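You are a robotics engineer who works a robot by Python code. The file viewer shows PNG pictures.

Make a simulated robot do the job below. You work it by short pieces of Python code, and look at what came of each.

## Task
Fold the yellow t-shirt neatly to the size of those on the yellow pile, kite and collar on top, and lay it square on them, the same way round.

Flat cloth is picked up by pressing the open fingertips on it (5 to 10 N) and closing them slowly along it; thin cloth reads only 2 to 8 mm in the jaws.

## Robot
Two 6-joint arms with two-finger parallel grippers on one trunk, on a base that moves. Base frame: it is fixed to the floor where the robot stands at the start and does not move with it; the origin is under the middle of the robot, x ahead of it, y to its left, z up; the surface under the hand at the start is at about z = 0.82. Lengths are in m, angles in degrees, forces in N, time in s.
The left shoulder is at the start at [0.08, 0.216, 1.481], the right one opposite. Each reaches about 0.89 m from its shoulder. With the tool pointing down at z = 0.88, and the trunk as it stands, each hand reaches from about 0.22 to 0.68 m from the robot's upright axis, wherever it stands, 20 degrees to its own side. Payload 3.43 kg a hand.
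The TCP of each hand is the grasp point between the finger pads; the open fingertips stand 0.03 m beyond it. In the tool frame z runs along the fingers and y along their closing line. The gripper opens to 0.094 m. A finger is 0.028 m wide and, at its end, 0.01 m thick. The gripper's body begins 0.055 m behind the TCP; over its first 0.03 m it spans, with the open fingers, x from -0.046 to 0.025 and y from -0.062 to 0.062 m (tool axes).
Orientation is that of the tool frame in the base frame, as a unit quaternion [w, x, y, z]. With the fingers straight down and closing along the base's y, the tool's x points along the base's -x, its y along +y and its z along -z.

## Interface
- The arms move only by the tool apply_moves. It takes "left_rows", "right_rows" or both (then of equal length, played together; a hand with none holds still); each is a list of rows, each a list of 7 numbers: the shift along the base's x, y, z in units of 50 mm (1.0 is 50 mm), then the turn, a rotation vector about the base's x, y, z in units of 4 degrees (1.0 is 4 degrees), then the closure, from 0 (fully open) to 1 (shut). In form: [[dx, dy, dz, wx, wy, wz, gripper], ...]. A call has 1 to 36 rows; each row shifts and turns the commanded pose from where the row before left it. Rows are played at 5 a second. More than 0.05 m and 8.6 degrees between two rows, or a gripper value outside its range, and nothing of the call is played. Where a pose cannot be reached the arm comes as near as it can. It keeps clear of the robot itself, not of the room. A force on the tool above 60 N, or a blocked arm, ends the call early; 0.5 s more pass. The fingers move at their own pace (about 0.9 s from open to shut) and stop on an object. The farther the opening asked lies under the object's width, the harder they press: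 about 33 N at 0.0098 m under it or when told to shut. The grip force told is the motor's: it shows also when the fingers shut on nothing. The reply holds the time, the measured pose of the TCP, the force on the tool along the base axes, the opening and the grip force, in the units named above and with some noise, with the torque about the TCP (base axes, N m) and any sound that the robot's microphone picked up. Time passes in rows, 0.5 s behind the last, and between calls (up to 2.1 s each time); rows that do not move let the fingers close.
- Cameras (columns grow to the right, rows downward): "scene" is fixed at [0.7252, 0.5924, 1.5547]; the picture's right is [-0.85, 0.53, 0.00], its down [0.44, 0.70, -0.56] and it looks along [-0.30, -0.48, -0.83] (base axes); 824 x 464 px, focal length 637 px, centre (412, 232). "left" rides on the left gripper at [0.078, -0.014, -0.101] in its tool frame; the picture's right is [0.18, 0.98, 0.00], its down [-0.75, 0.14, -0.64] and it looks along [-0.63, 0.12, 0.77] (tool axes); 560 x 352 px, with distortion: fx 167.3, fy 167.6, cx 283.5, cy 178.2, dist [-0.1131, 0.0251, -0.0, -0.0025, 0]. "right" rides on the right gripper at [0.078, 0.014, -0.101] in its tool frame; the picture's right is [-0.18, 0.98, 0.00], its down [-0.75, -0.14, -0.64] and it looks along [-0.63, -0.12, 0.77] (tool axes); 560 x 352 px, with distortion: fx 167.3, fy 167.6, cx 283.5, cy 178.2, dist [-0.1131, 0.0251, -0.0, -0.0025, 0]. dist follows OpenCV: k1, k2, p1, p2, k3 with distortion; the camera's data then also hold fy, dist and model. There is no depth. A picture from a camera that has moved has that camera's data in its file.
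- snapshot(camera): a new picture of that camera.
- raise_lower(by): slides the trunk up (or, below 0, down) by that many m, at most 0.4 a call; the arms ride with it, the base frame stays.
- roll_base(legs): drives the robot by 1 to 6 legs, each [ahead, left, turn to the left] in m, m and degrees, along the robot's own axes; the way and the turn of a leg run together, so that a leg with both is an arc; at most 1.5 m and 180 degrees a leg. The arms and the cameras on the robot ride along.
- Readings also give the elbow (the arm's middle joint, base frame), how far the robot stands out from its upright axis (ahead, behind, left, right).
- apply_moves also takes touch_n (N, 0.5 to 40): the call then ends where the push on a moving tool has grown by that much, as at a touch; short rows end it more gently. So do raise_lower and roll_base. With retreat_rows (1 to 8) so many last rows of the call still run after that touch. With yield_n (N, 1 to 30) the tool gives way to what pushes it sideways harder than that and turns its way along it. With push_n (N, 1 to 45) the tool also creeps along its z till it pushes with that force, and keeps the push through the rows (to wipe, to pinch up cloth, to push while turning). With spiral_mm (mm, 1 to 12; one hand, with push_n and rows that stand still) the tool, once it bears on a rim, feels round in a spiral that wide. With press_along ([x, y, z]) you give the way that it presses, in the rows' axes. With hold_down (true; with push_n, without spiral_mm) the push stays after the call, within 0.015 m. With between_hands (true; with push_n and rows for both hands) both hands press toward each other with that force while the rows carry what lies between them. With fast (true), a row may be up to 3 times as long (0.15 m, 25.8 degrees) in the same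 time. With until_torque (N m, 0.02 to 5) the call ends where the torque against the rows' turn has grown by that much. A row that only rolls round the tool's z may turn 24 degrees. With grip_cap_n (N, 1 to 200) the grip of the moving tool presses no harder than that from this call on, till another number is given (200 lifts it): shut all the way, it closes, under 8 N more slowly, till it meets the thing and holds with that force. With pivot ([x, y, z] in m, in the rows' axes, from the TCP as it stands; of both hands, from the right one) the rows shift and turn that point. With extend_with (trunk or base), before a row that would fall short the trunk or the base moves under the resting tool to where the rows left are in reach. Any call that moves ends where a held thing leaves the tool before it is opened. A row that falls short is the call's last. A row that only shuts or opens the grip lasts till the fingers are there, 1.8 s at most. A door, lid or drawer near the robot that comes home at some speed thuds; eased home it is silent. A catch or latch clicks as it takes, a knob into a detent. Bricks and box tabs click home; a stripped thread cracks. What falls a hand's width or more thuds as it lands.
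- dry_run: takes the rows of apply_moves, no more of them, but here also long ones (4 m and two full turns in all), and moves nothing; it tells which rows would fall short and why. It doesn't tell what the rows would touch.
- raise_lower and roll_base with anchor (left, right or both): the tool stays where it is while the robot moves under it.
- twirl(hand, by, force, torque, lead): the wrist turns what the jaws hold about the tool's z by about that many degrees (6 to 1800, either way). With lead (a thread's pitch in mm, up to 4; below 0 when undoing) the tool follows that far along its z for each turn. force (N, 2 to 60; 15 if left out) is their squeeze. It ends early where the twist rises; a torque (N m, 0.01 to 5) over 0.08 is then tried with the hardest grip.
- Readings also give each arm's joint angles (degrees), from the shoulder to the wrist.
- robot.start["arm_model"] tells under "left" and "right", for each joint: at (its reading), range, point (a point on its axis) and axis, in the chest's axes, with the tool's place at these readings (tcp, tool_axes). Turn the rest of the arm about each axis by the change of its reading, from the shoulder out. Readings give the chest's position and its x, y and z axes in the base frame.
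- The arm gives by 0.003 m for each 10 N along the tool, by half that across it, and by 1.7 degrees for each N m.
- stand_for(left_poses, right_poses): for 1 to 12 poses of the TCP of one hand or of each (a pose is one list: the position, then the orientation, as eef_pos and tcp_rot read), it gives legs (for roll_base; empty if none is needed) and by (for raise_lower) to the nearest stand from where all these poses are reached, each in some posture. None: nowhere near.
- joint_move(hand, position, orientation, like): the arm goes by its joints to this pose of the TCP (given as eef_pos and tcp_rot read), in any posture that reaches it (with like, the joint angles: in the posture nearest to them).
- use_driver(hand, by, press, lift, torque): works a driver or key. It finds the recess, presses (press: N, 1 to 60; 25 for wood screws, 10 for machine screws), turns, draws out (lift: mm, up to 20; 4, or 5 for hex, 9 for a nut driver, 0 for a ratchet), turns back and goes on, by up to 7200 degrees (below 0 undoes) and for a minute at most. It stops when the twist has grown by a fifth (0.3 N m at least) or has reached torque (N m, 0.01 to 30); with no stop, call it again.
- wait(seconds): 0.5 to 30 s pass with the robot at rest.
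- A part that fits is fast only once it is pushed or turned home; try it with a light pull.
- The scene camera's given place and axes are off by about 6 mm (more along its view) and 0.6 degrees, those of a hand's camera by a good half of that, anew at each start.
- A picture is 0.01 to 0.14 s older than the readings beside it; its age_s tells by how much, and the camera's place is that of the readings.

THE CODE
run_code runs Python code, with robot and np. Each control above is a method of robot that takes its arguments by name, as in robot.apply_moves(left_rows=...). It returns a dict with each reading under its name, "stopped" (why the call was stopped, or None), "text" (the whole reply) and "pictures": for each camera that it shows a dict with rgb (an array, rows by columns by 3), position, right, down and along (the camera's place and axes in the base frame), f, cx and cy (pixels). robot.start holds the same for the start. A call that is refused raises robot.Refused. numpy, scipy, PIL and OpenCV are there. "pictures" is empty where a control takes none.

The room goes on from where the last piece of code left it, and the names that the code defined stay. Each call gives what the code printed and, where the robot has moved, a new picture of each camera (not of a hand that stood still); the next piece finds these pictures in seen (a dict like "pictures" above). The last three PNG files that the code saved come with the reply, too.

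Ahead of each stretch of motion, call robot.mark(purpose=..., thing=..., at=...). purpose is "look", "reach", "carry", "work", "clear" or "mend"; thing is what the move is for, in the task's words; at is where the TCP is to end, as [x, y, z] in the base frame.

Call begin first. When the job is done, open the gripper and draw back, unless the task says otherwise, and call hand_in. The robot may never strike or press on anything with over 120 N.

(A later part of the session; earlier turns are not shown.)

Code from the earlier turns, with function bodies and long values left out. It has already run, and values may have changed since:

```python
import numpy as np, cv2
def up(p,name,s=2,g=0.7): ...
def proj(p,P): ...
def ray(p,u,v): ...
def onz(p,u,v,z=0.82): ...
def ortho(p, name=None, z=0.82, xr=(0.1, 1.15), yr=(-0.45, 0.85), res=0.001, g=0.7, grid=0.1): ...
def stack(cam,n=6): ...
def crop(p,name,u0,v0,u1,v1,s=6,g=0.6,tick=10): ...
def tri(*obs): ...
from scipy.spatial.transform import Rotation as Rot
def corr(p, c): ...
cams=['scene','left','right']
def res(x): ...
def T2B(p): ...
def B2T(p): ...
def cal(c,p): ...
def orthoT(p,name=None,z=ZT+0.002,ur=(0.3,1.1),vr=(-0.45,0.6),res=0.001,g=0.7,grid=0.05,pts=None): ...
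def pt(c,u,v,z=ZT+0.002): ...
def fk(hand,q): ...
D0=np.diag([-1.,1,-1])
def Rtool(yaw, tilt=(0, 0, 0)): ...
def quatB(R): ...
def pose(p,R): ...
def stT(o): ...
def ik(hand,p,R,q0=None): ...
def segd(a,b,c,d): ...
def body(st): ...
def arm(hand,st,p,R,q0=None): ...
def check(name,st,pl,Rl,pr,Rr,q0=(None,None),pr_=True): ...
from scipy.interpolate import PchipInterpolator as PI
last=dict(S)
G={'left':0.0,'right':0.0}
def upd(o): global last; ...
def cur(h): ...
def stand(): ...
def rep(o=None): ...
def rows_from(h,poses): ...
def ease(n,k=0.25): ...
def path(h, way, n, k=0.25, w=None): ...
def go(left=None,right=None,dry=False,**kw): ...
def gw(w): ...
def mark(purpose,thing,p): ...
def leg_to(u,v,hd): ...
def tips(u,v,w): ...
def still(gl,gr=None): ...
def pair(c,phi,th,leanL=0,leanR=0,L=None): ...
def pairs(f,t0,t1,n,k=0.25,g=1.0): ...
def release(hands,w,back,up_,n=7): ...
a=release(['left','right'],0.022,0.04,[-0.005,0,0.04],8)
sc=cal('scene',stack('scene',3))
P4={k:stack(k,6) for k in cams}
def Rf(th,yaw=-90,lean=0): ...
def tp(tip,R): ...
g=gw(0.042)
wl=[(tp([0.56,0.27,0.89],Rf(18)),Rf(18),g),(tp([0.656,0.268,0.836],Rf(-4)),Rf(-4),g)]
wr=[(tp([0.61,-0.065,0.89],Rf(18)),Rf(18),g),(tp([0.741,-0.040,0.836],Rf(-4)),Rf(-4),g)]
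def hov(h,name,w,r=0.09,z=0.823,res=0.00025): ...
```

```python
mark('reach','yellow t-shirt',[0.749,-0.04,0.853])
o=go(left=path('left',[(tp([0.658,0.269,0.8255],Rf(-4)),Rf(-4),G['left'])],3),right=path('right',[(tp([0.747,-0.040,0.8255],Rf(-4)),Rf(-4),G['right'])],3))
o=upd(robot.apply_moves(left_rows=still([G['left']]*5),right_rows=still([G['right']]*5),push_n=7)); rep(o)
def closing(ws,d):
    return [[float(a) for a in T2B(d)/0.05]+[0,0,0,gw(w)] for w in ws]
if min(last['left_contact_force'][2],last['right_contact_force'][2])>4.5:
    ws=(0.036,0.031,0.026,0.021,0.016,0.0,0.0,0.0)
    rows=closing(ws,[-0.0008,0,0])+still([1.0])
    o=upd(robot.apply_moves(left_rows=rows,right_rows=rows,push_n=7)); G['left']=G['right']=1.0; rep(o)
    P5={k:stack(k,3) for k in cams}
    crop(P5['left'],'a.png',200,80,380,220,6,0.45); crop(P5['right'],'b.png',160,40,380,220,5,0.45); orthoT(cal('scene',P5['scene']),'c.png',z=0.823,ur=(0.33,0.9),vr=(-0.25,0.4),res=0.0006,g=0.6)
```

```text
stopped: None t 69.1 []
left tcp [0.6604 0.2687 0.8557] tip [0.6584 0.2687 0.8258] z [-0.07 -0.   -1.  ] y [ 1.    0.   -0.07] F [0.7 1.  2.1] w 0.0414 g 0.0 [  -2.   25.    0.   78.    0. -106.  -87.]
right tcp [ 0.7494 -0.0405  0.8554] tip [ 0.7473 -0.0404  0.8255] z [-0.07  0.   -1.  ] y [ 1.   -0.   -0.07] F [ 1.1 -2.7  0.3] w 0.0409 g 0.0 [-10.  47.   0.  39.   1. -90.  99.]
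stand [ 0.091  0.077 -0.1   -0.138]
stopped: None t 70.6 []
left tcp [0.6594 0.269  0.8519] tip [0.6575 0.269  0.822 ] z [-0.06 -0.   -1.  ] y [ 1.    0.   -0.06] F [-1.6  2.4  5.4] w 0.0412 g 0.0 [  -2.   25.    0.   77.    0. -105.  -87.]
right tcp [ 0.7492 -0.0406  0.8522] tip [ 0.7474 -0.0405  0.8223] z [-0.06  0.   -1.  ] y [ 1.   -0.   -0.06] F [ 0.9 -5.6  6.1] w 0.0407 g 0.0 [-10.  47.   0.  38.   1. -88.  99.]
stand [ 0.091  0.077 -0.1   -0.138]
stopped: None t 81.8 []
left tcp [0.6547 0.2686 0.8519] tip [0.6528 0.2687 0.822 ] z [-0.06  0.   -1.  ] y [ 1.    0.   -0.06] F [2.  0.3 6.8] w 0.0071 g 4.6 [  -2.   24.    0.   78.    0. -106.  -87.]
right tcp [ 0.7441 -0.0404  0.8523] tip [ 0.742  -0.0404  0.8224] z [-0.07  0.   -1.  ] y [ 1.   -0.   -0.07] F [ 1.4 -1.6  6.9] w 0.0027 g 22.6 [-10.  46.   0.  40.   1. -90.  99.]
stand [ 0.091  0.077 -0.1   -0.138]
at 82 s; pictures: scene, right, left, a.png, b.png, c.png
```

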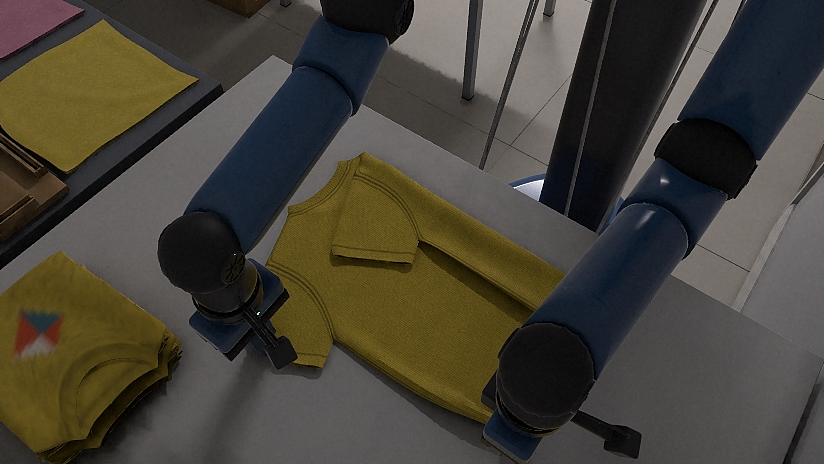

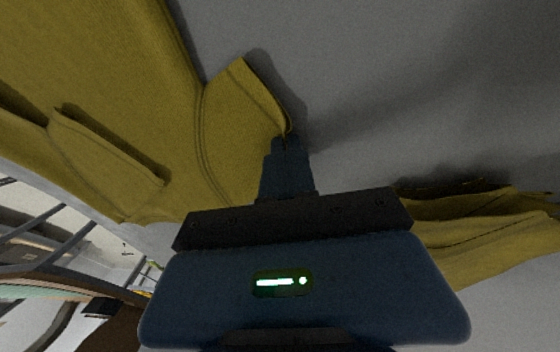

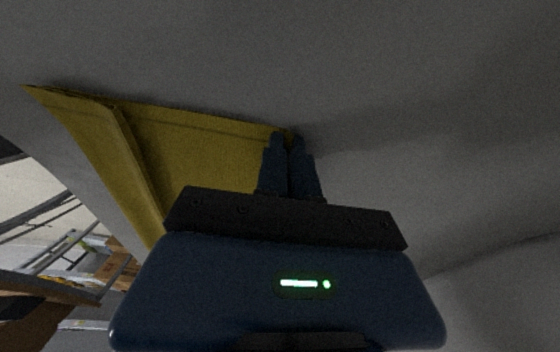

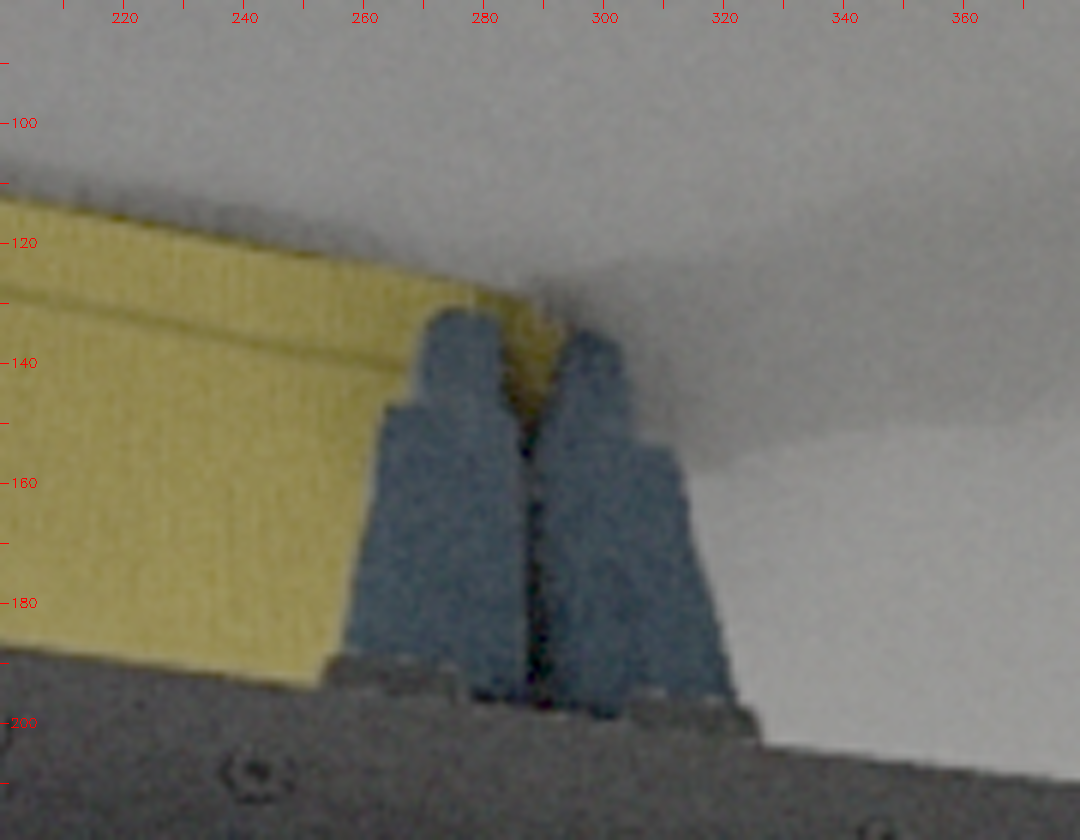

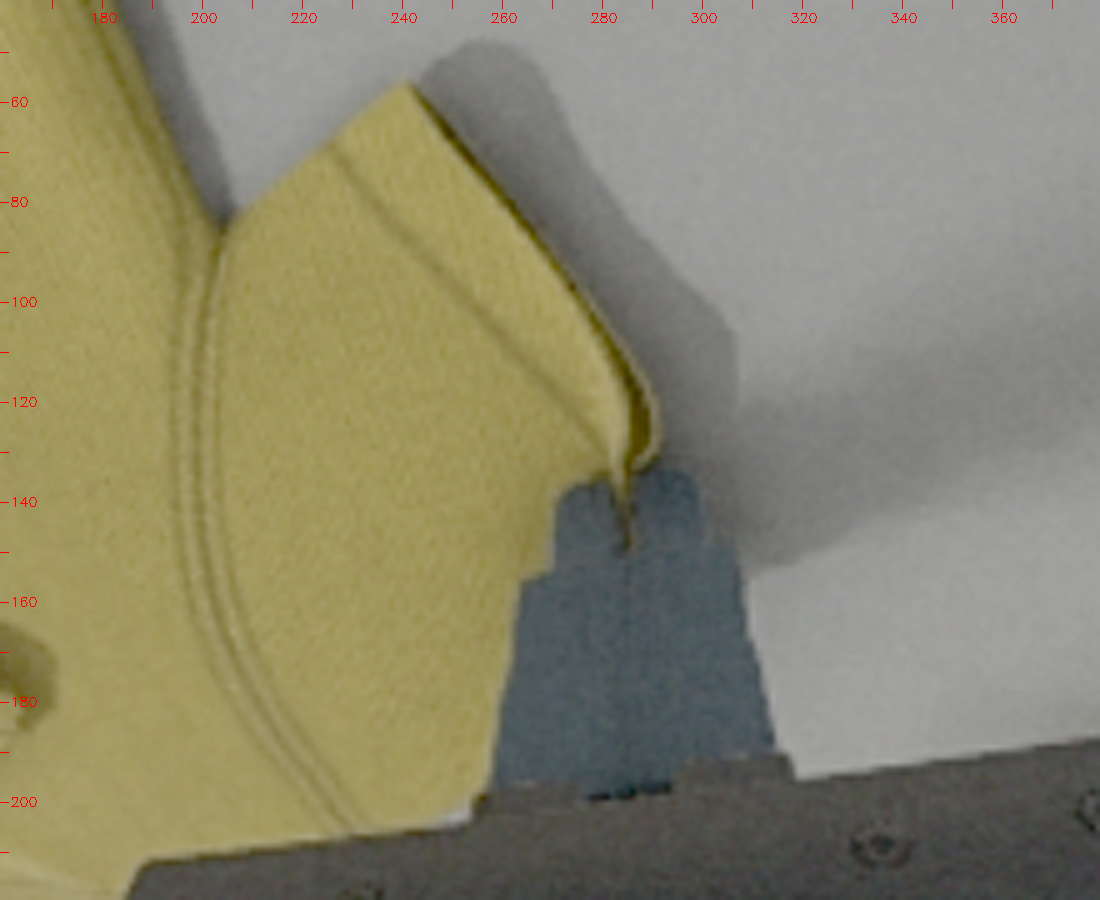

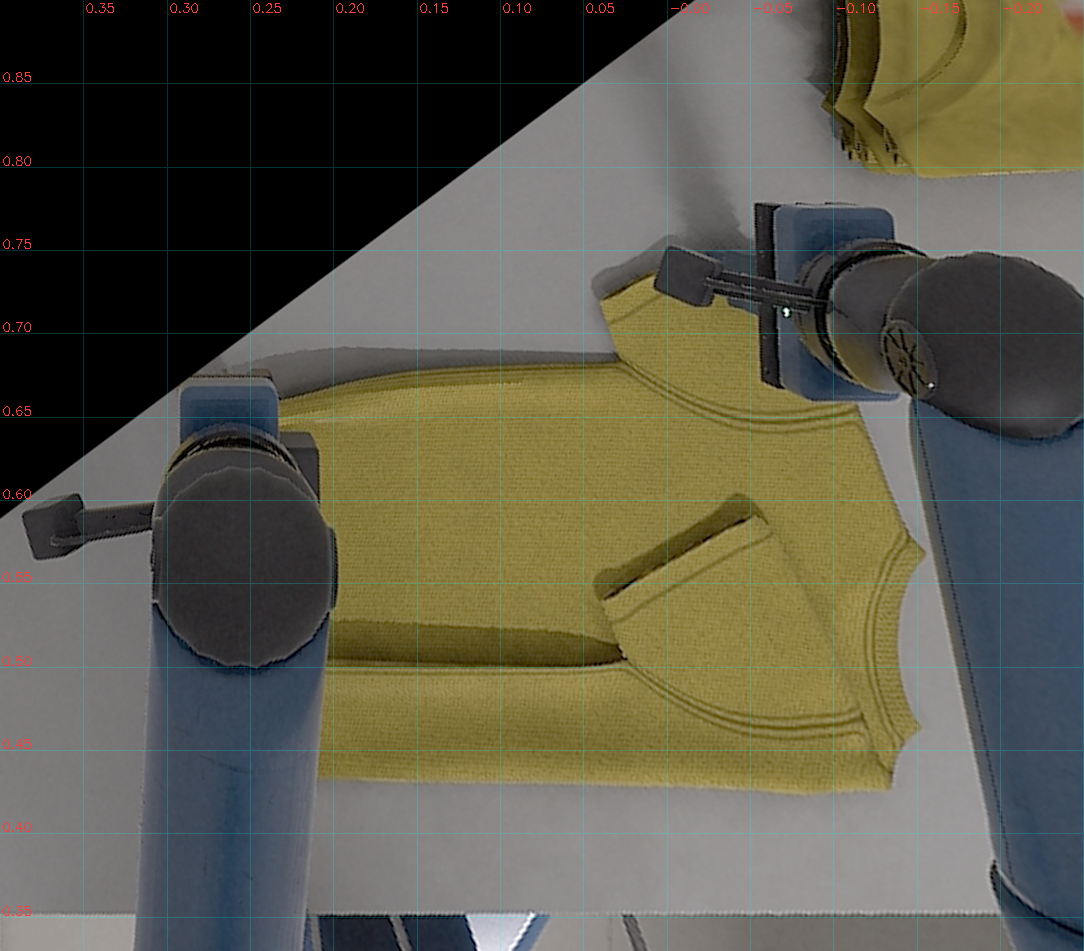

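```python
UM=0.6165
def tip(h): p,R=cur(h); return p+R[:,2]*0.03
tl,tr=tip('left'),tip('right')
thf=PI([0,60,110,150,180],[-4,-2,12,34,45])
def arc(t0,uend,zend,hk,a):
    c=(t0[0]+uend)/2; d=(t0[0]-uend)/2; r=np.radians(a)
    return np.array([c+d*np.cos(r),t0[1],t0[2]+hk*d*np.sin(r)+(zend-t0[2])*a/180])
Lp=[];Rp=[]
for s_ in ease(22,0.2):
    a=180*s_; R=Rf(float(thf(a)))
    Lp.append((tp(arc(tl,0.584,0.844,0.95,a),R),R,1.0)); Rp.append((tp(arc(tr,0.4935,0.850,0.9,a),R),R,1.0))
mark('work','yellow t-shirt',Rp[-1][0])
o=go(left=Lp,right=Rp)
P6={k:stack(k,3) for k in cams}
crop(P6['left'],'a.png',180,60,400,220,5,0.45); crop(P6['right'],'b.png',160,0,400,220,4,0.45); orthoT(cal('scene',P6['scene']),'c.png',z=0.826,ur=(0.33,0.9),vr=(-0.25,0.4),res=0.0006,g=0.6)
```

```text
DRY [(np.float64(0.17), np.float64(6.2)), (np.float64(0.48), np.float64(6.2))] right hand would fall short: row 8, 9, 10, 11 (row 8: joint 5 at its end (1 is at the shoulder); short by 0.012 m and 0.0 degrees; another posture of the arm reaches the last pose; with extend_with the robot looks for a place from which the rows are in reach)
at 82 s; pictures: scene, a.png, b.png, c.png
```

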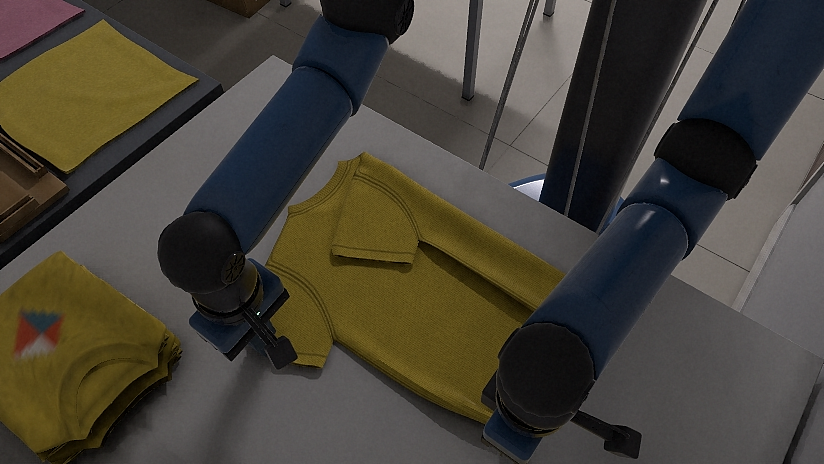

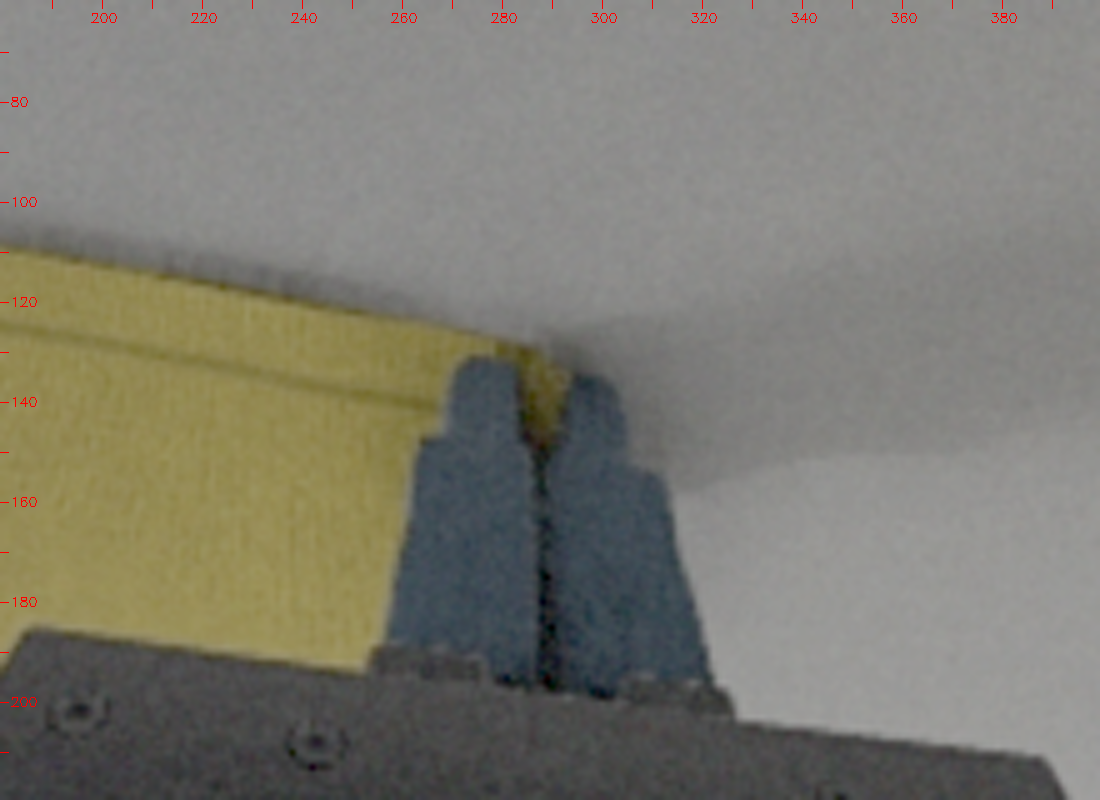

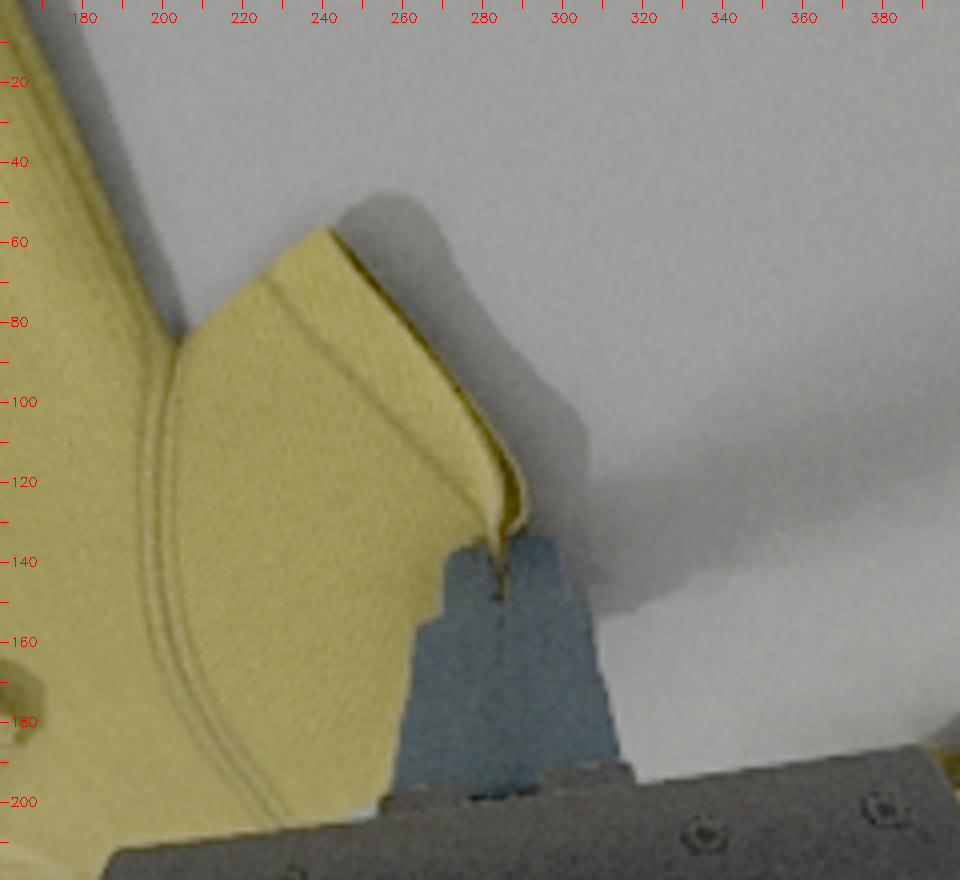

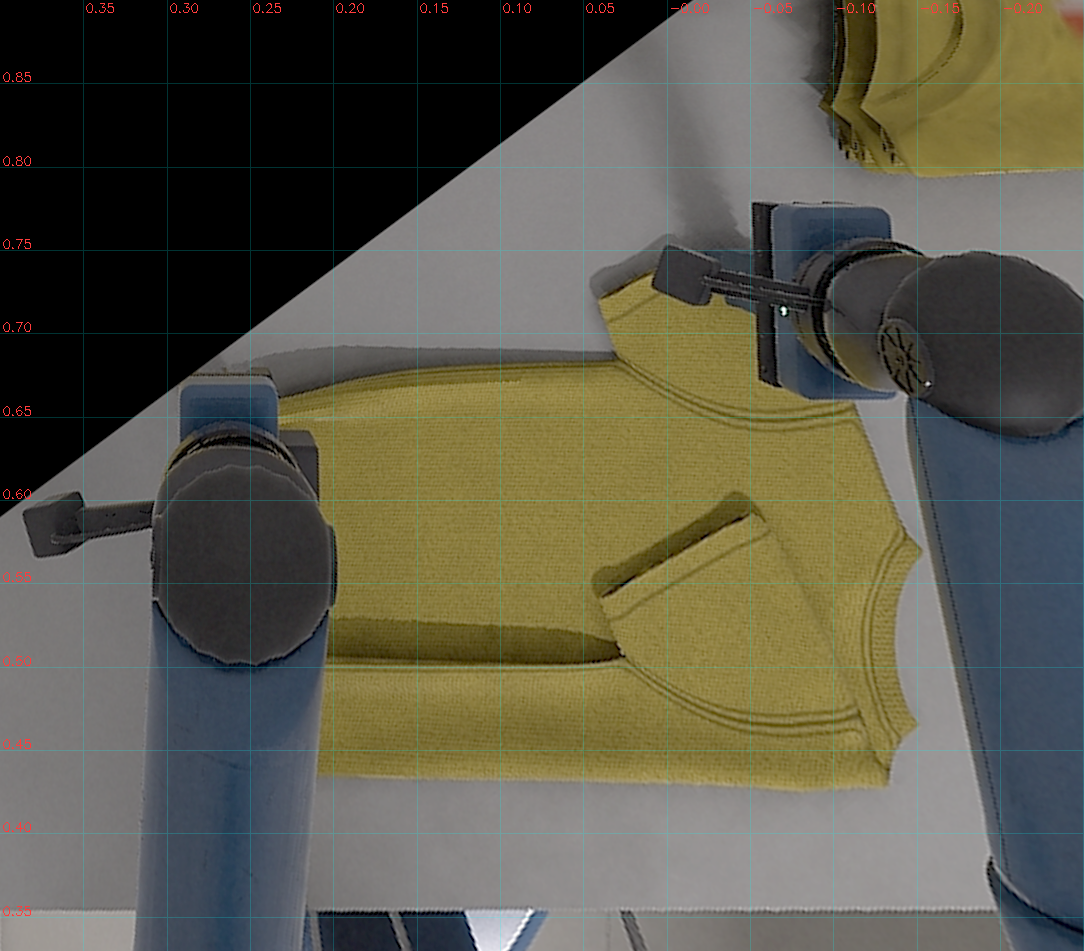

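```python
thr=PI([0,30,60,100,150,180],[-4,2,13,29,41,45])
Lp=[];Rp=[]
for s_ in ease(22,0.2):
    a=180*s_; R=Rf(float(thf(a))); R2=Rf(float(thr(a)))
    Lp.append((tp(arc(tl,0.584,0.844,0.95,a),R),R,1.0)); Rp.append((tp(arc(tr,0.4935,0.850,0.9,a),R2),R2,1.0))
mark('work','yellow t-shirt',Rp[-1][0])
o=go(left=Lp,right=Rp)
if o:
    P6={k:stack(k,3) for k in cams}
    crop(P6['left'],'a.png',180,60,400,220,5,0.45); crop(P6['right'],'b.png',160,0,400,220,4,0.45); orthoT(cal('scene',P6['scene']),'c.png',z=0.826,ur=(0.33,0.9),vr=(-0.25,0.4),res=0.0006,g=0.6)
```

```text
stopped: None t 86.5 []
left tcp [0.5615 0.268  0.8608] tip [0.5826 0.268  0.8394] z [ 0.7   0.   -0.71] y [ 0.71 -0.    0.7 ] F [ 0.1 -0.6 -0.6] w 0.0032 g 32.6 [ -5. -17.   0. 118.  -5. -56. -84.]
right tcp [ 0.4707 -0.0407  0.8672] tip [ 0.4919 -0.0408  0.8459] z [ 0.7  -0.   -0.71] y [0.71 0.   0.7 ] F [-0.  -3.   1.5] w 0.0027 g 22.6 [-32. -27.   0. 126. -25. -61. 127.]
stand [ 0.091  0.077 -0.1   -0.138]
at 86 s; pictures: scene, right, left, a.png, b.png, c.png
```

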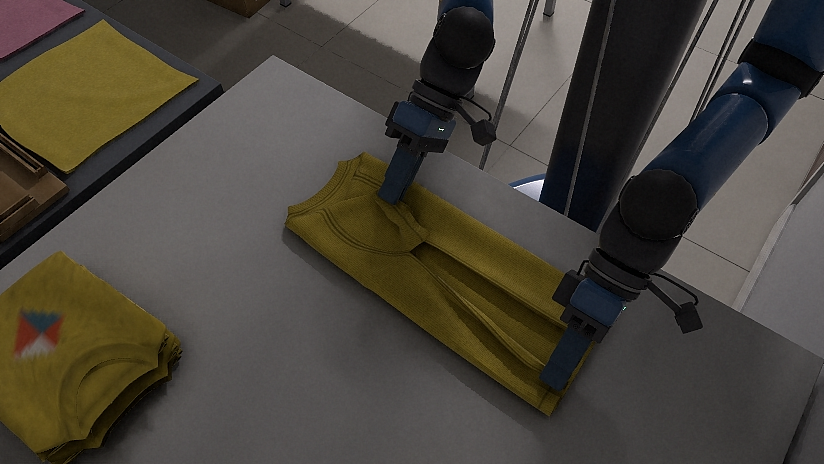

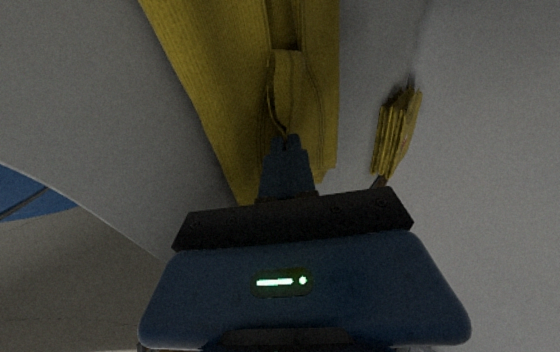

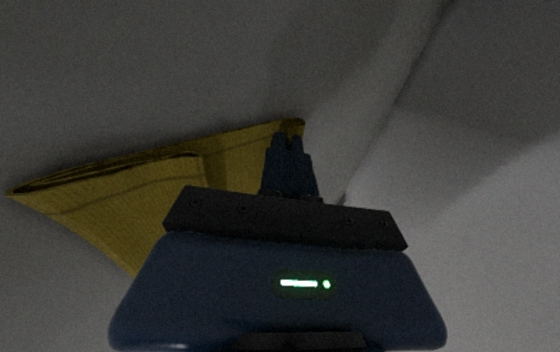

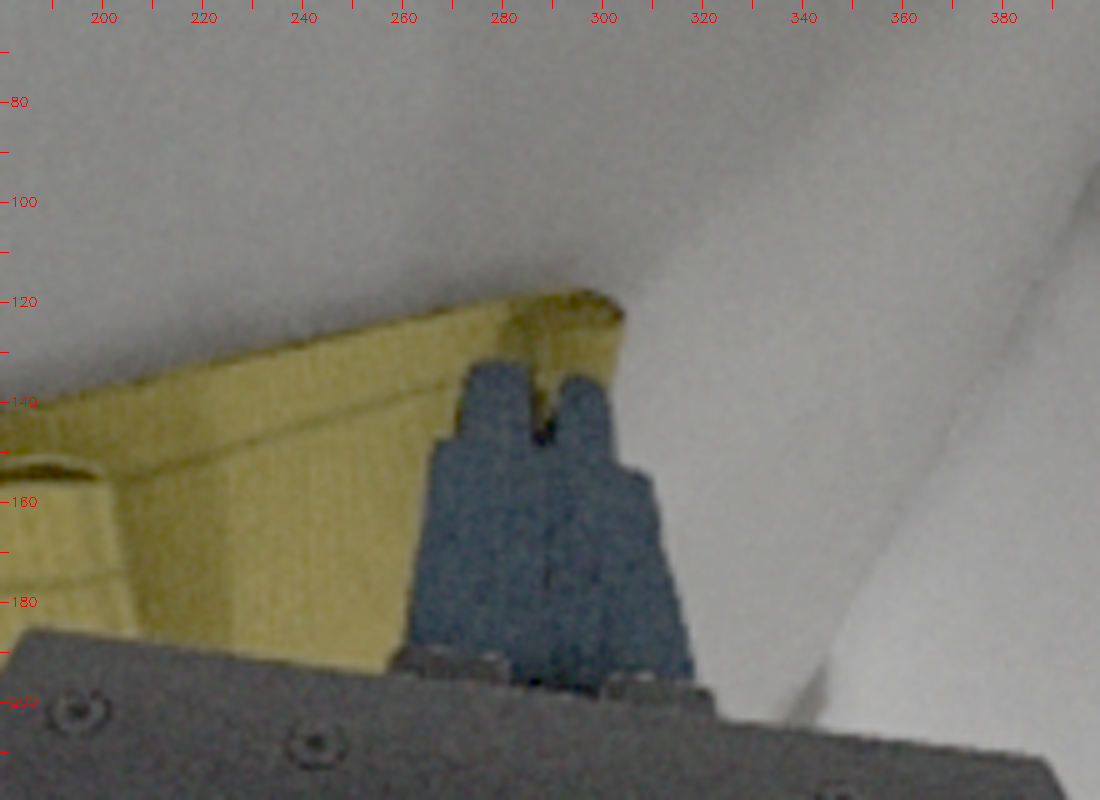

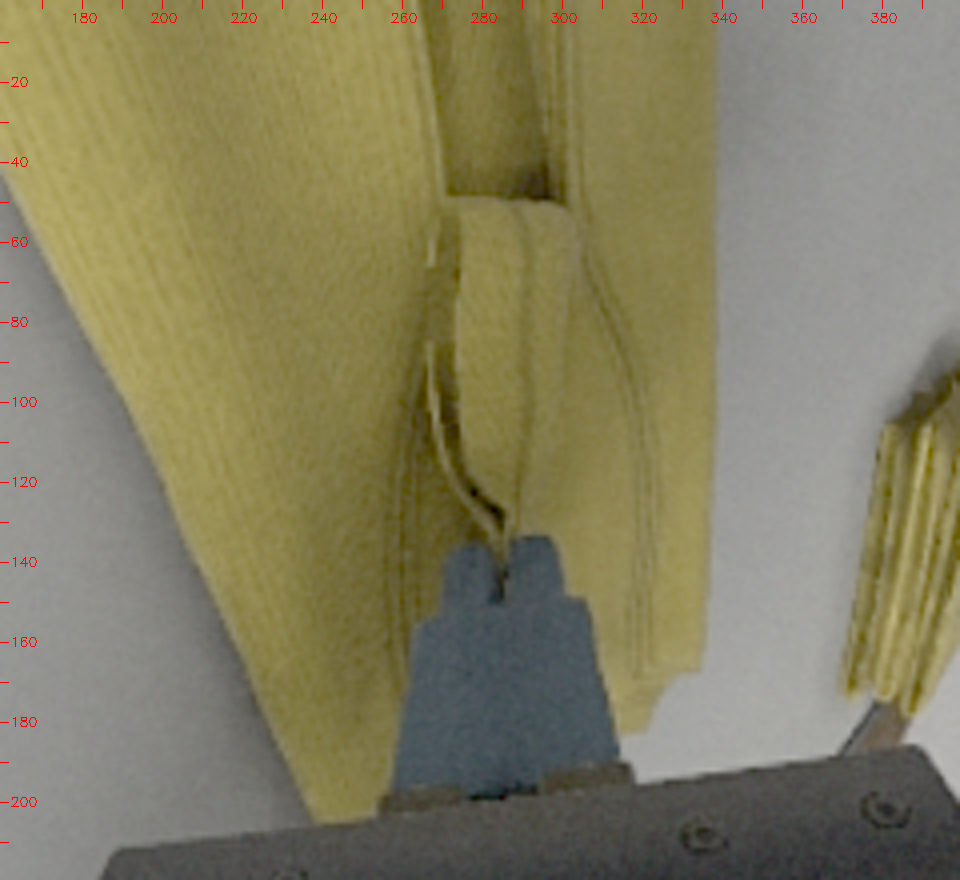

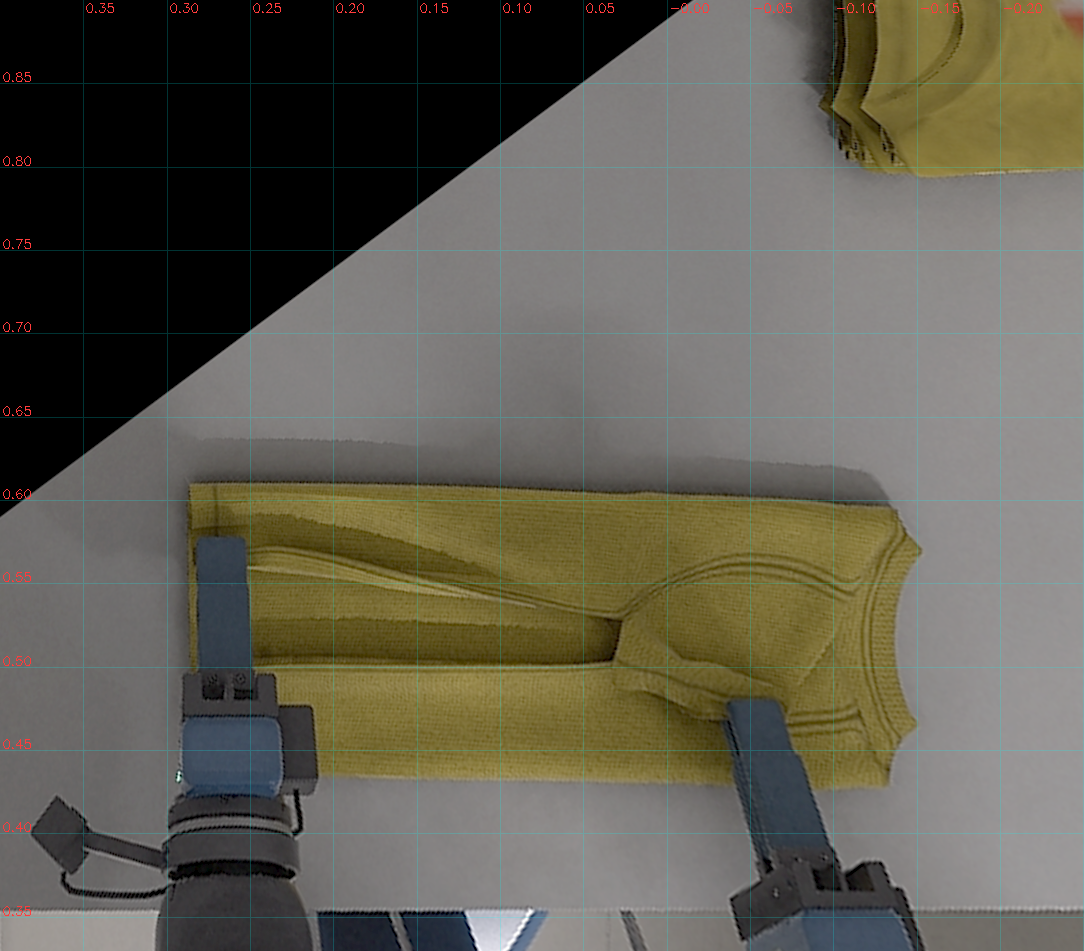

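```python
def release(hands,w,back,up_,n=7,rise=0.002):
    a={}
    for h in hands:
        p,R=cur(h); g=gw(w); G[h]=g
        p0=p+[0,0,rise]; p1=p0-R[:,2]*back
        a[h]=[(p0,R,g),(p0,R,g)]+[(pp+[0,0,rise],RR,gg) for pp,RR,gg in path(h,[(p1-[0,0,rise],R,g),(p1+np.array(up_)-[0,0,rise],R,g)],n,k=0.4)]
    return a
a=release(['left','right'],0.02,0.035,[0.005,0,0.04],7)
mark('clear','yellow t-shirt',a['right'][-1][0])
o=go(**a)
if o:
    P7={k:stack(k,4) for k in cams}
    crop(P7['left'],'a.png',160,50,400,220,5,0.45); crop(P7['scene'],'b.png',270,140,640,430,4,0.55); orthoT(cal('scene',P7['scene']),'c.png',z=0.826,ur=(0.33,0.75),vr=(-0.25,0.4),res=0.0005,g=0.6)
```

```text
stopped: None t 88.6 []
left tcp [0.5423 0.2688 0.9284] tip [0.5634 0.2687 0.9071] z [ 0.7  -0.   -0.71] y [0.71 0.   0.7 ] F [-0.8  1.3 -1.1] w 0.0202 g 0.0 [ -5. -18.   0. 131.  -4. -68. -84.]
right tcp [ 0.4517 -0.0405  0.9339] tip [ 0.4728 -0.0405  0.9126] z [ 0.7  -0.   -0.71] y [ 0.71 -0.    0.7 ] F [ 0.5 -1.7  0.3] w 0.0197 g 0.1 [-36. -29.   0. 138. -25. -73. 125.]
stand [ 0.091  0.077 -0.1   -0.138]
at 89 s; pictures: scene, right, left, a.png, b.png, c.png
```

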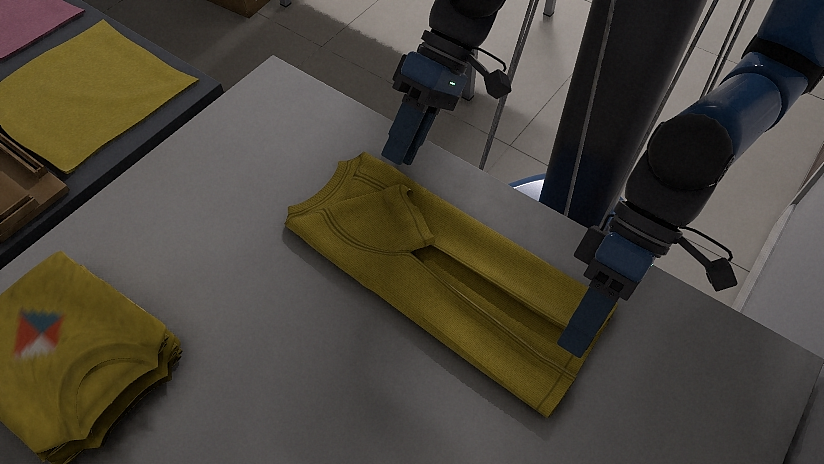

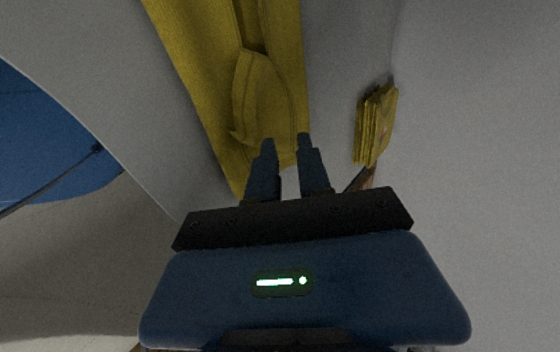

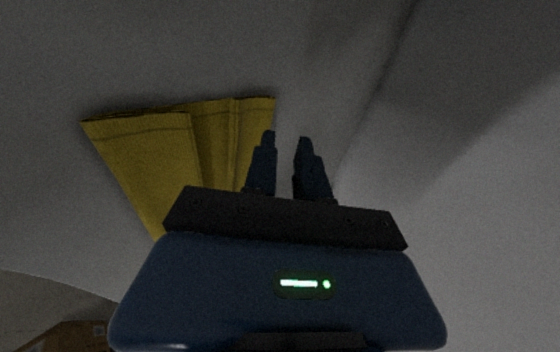

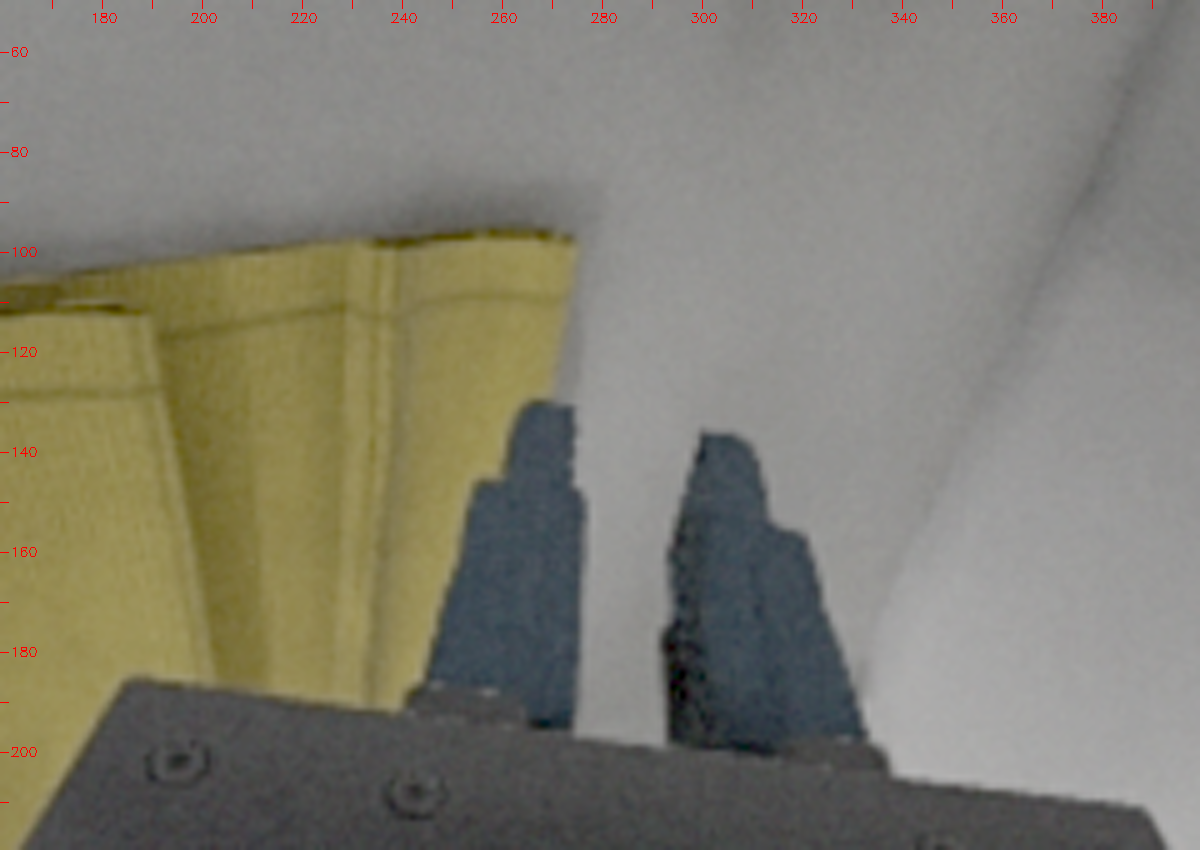

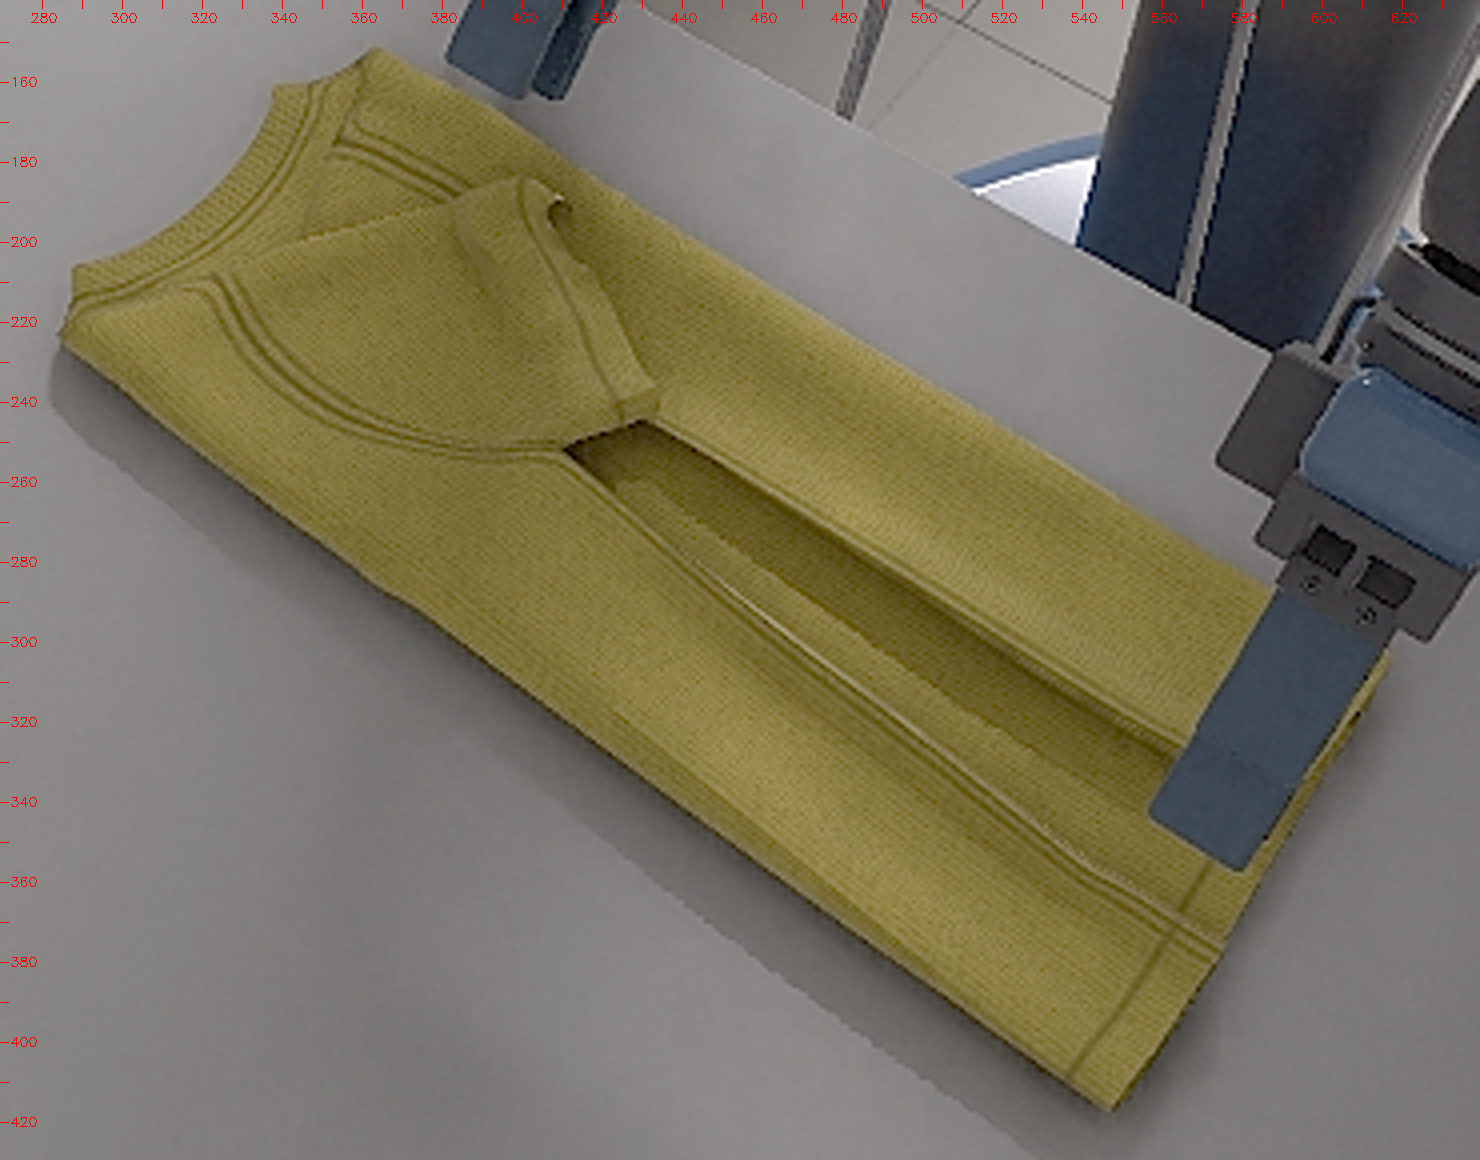

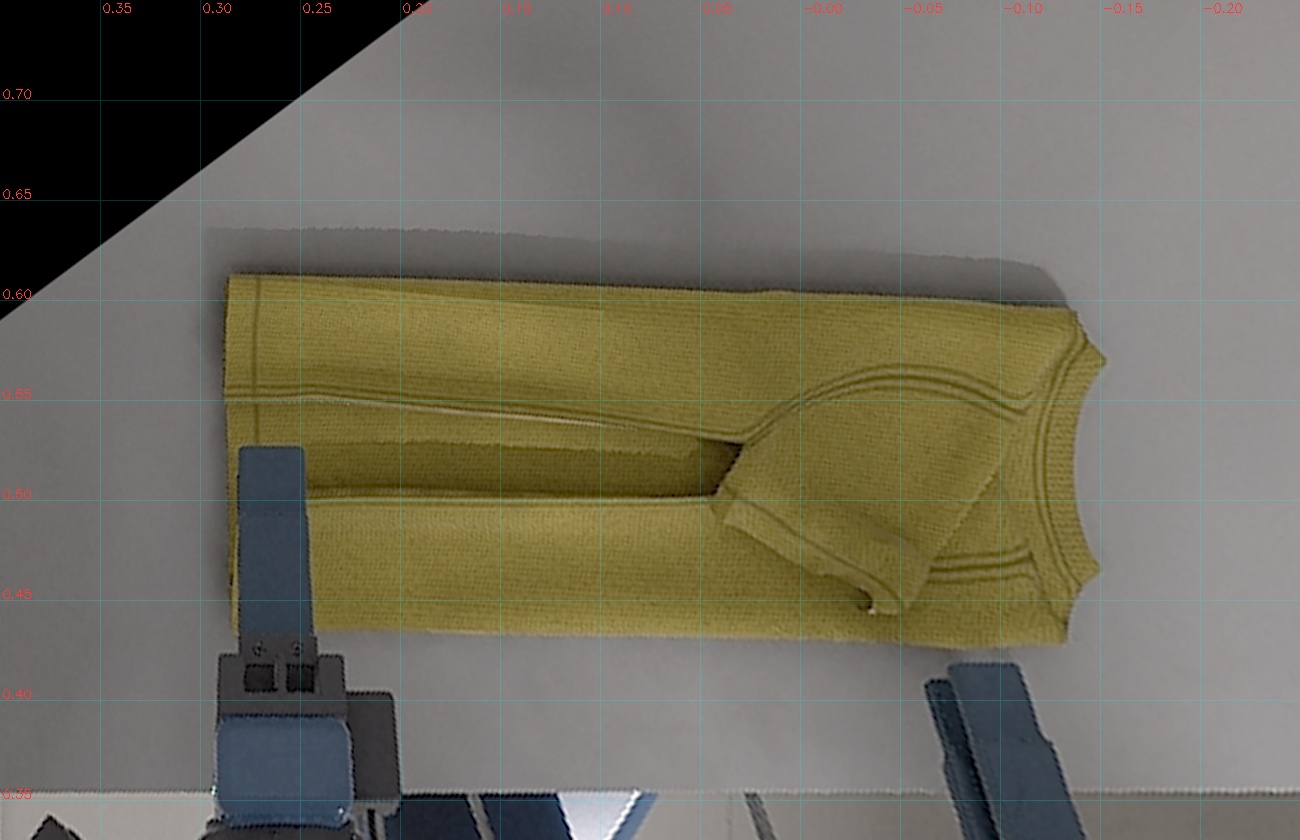

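```python
def spheres(hand,w=0.04):
    s=[]; cy=-0.013 if hand=='left' else 0.013
    for z in (0.02,0.0,-0.02,-0.04):
        for y in (-w/2-0.007,w/2+0.007): s.append((0,y,z,0.016))
    for z in (-0.075,-0.098):
        for y in (-0.042,-0.021,0,0.021,0.042): s.append((0,y,z,0.029))
    for z in (-0.06,-0.085): s.append((-0.028,0,z,0.022))
    s+=[(0.087,cy,-0.112,0.025),(0.06,cy/2,-0.128,0.014),(0.07,cy,-0.15,0.01)]
    for z in (-0.14,-0.17,-0.205): s.append((0,0,z,0.044))
    return np.array(s)
def arm2(hand,st,p,R,q0=None,w=0.04):
    Rb,tb=body(st); q,e=ik(hand,Rb.T@(np.array(p)-tb),Rb.T@R,q0)
    t,Rr,pts=fk(hand,q); pts=pts@Rb.T+tb; t=Rb@t+tb; Rr=Rb@Rr
    s=spheres(hand,w); C=[t+s[:,:3]@Rr.T]; r=[s[:,3]]
    a=np.linspace(0,1,12)[:,None]
    C+=[pts[3]+(pts[5]-pts[3])*a,pts[1]+(pts[3]-pts[1])*a]; r+=[np.full(12,0.045),np.full(12,0.055)]
    return q,e,np.vstack(C),np.concatenate(r)
def check2(name,st,pl,Rl,pr,Rr,q0=(None,None),show=True,w=0.04):
    ql,el,Cl,rl=arm2('left',st,pl,Rl,q0[0],w); qr,er,Cr,rr=arm2('right',st,pr,Rr,q0[1],w)
    d=(np.linalg.norm(Cl[:,None]-Cr[None],axis=2)-rl[:,None]-rr[None]).min()
    C=np.vstack([Cl[8:],Cr[8:]]); r=np.r_[rl[8:],rr[8:]]
    db=(np.linalg.norm(C[:,:2]-np.array(st[:2]),axis=1)-r-0.11).min()
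    on=C[:,0]+r>0.35; zl=(C[on,2]-r[on]).min(); um=(C[:,0]+r).max()
    if show: print(f'{name:8s} eL {el:.3f} eR {er:.3f} gap {d:.3f} body {db:.3f} zmin {zl:.3f} umax {um:.3f}',ql[[0,1,3,4,5,6]].round(0),qr[[0,1,3,4,5,6]].round(0))
    return ql,qr
def Rv(th,lean=0,yaw=0):
    # closing along v; th>0 points the fingers toward +v, lean>0 toward +u
    return Rot.from_euler('ZXY',[yaw,th,-lean],degrees=True).as_matrix()@D0
def P_(t,th,lean,yaw=0): R=Rv(th,lean,yaw); return tp(t,R),R
st=stand()
print('half fold, right far')
q=check2('hem',st,*P_([0.456,0.275,0.824],-6,8),*P_([0.601,0.275,0.824],-6,-6))
for (v,z,tl_,tr_,ll,lr) in [(0.24,0.94,-10,-5,22,10),(0.09,1.0,-10,15,30,12),(-0.04,0.94,-5,35,20,5),(-0.09,0.845,0,45,10,0),(-0.09,0.845,15,50,10,0)]:
    q=check2('fold',st,*P_([0.452,v,z],tl_,ll),*P_([0.597,v,z],tr_,lr),q,w=0.01)
print('pickup, left far')
q=check2('pick',st,*P_([0.587,-0.12,0.826],9,-5),*P_([0.447,-0.12,0.826],9,9))
q=check2('up',st,*P_([0.66,-0.08,1.06],-20,20),*P_([0.52,-0.08,1.06],0,40),q,w=0.01)
print('place')
for st3 in [(0.195,0.01,-10,-0.25),(0.195,0.01,-18,-0.25),(0.195,0.01,-18,-0.2)]:
    print(st3)
    q=check2('start',st3,*P_([0.96,-0.32,1.08],-65,22),*P_([0.82,-0.32,1.08],-25,35),w=0.01)
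    q=check2('mid',st3,*P_([0.96,-0.21,0.99],-55,12),*P_([0.82,-0.21,0.99],-20,25),q,w=0.01)
    q=check2('end',st3,*P_([0.96,-0.125,0.895],-45,5),*P_([0.82,-0.125,0.895],-20,20),q,w=0.025)
```

```text
half fold, right far
hem      eL 0.000 eR 0.007 gap 0.019 body 0.045 zmin 0.891 umax 0.664 [   2.  -15.  125.    6. -102.    0.] [-44.  60.  12.  -0. -79.  44.]
fold     eL 0.000 eR 0.000 gap 0.005 body 0.042 zmin 1.000 umax 0.631 [  -4.  -18.  147.    8. -105.   10.] [ -46.   37.   76.  -11. -110.   41.]
fold     eL 0.000 eR 0.011 gap 0.017 body 0.053 zmin 0.959 umax 0.627 [ -45.   -5.  146.  -16. -112.   39.] [ -24.   20.  115.   10. -115.   31.]
fold     eL 0.000 eR 0.000 gap 0.015 body 0.023 zmin 0.965 umax 0.639 [ -57.   10.  118.  -15. -112.   50.] [   5.   13.  108.   39. -113.   15.]
fold     eL 0.000 eR 0.000 gap 0.009 body 0.017 zmin 0.861 umax 0.647 [ -58.   17.   93.   -9. -104.   55.] [  15.   14.   85.   45. -107.   -5.]
fold     eL 0.000 eR 0.000 gap -0.009 body 0.008 zmin 0.851 umax 0.647 [ -61.   25.   79.  -17. -111.   55.] [  17.   14.   81.   50. -107.   -7.]
pickup, left far
pick     eL 0.003 eR 0.000 gap 0.016 body 0.043 zmin 0.891 umax 0.650 [-46.  60.  12.  -3. -81.  47.] [   4.  -17.  126.   10. -101.   -1.]
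up       eL 0.000 eR 0.032 gap -0.014 body 0.056 zmin 1.021 umax 0.678 [ -36.   37.   96.    4. -106.   41.] [ -18.    3.  147.  -15. -115.    9.]
place
(0.195, 0.01, -10, -0.25)
start    eL 0.000 eR 0.000 gap 0.013 body 0.065 zmin 0.933 umax 0.974 [-21.  63.  47.  41. -55.  38.] [  -7.   43.  110.  -20. -113.  -26.]
mid      eL 0.000 eR 0.000 gap 0.019 body 0.065 zmin 0.917 umax 0.991 [-11.  58.  48.  45. -72.  26.] [ -19.   39.  101.  -24. -114.  -10.]
end      eL 0.000 eR 0.000 gap 0.024 body 0.063 zmin 0.905 umax 1.002 [ -5.  60.  34.  43. -77.  13.] [ -28.   36.   87.  -26. -107.    4.]
(0.195, 0.01, -18, -0.25)
start    eL 0.000 eR 0.000 gap 0.013 body 0.065 zmin 0.948 umax 0.974 [-12.  56.  62.  38. -61.  44.] [ -16.   45.  103.  -20. -109.  -24.]
mid      eL 0.000 eR 0.000 gap 0.019 body 0.063 zmin 0.935 umax 0.991 [ -2.  51.  62.  44. -78.  31.] [ -27.   43.   92.  -23. -110.   -9.]
end      eL 0.000 eR 0.000 gap 0.024 body 0.057 zmin 0.910 umax 1.002 [  4.  50.  52.  42. -85.  19.] [ -36.   41.   78.  -25. -103.    5.]
(0.195, 0.01, -18, -0.2)
start    eL 0.000 eR 0.000 gap 0.013 body 0.065 zmin 0.970 umax 0.974 [-12.  53.  59.  40. -57.  40.] [ -16.   40.  103.  -19. -104.  -22.]
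mid      eL 0.000 eR 0.000 gap 0.019 body 0.063 zmin 0.964 umax 0.991 [ -2.  49.  58.  45. -73.  26.] [ -27.   38.   91.  -23. -105.   -6.]
end      eL 0.000 eR 0.000 gap 0.024 body 0.057 zmin 0.910 umax 1.002 [  4.  50.  44.  43. -78.  13.] [-36.  38.  74. -24. -97.   8.]
at 89 s; pictures: none, as the robot has not moved
```

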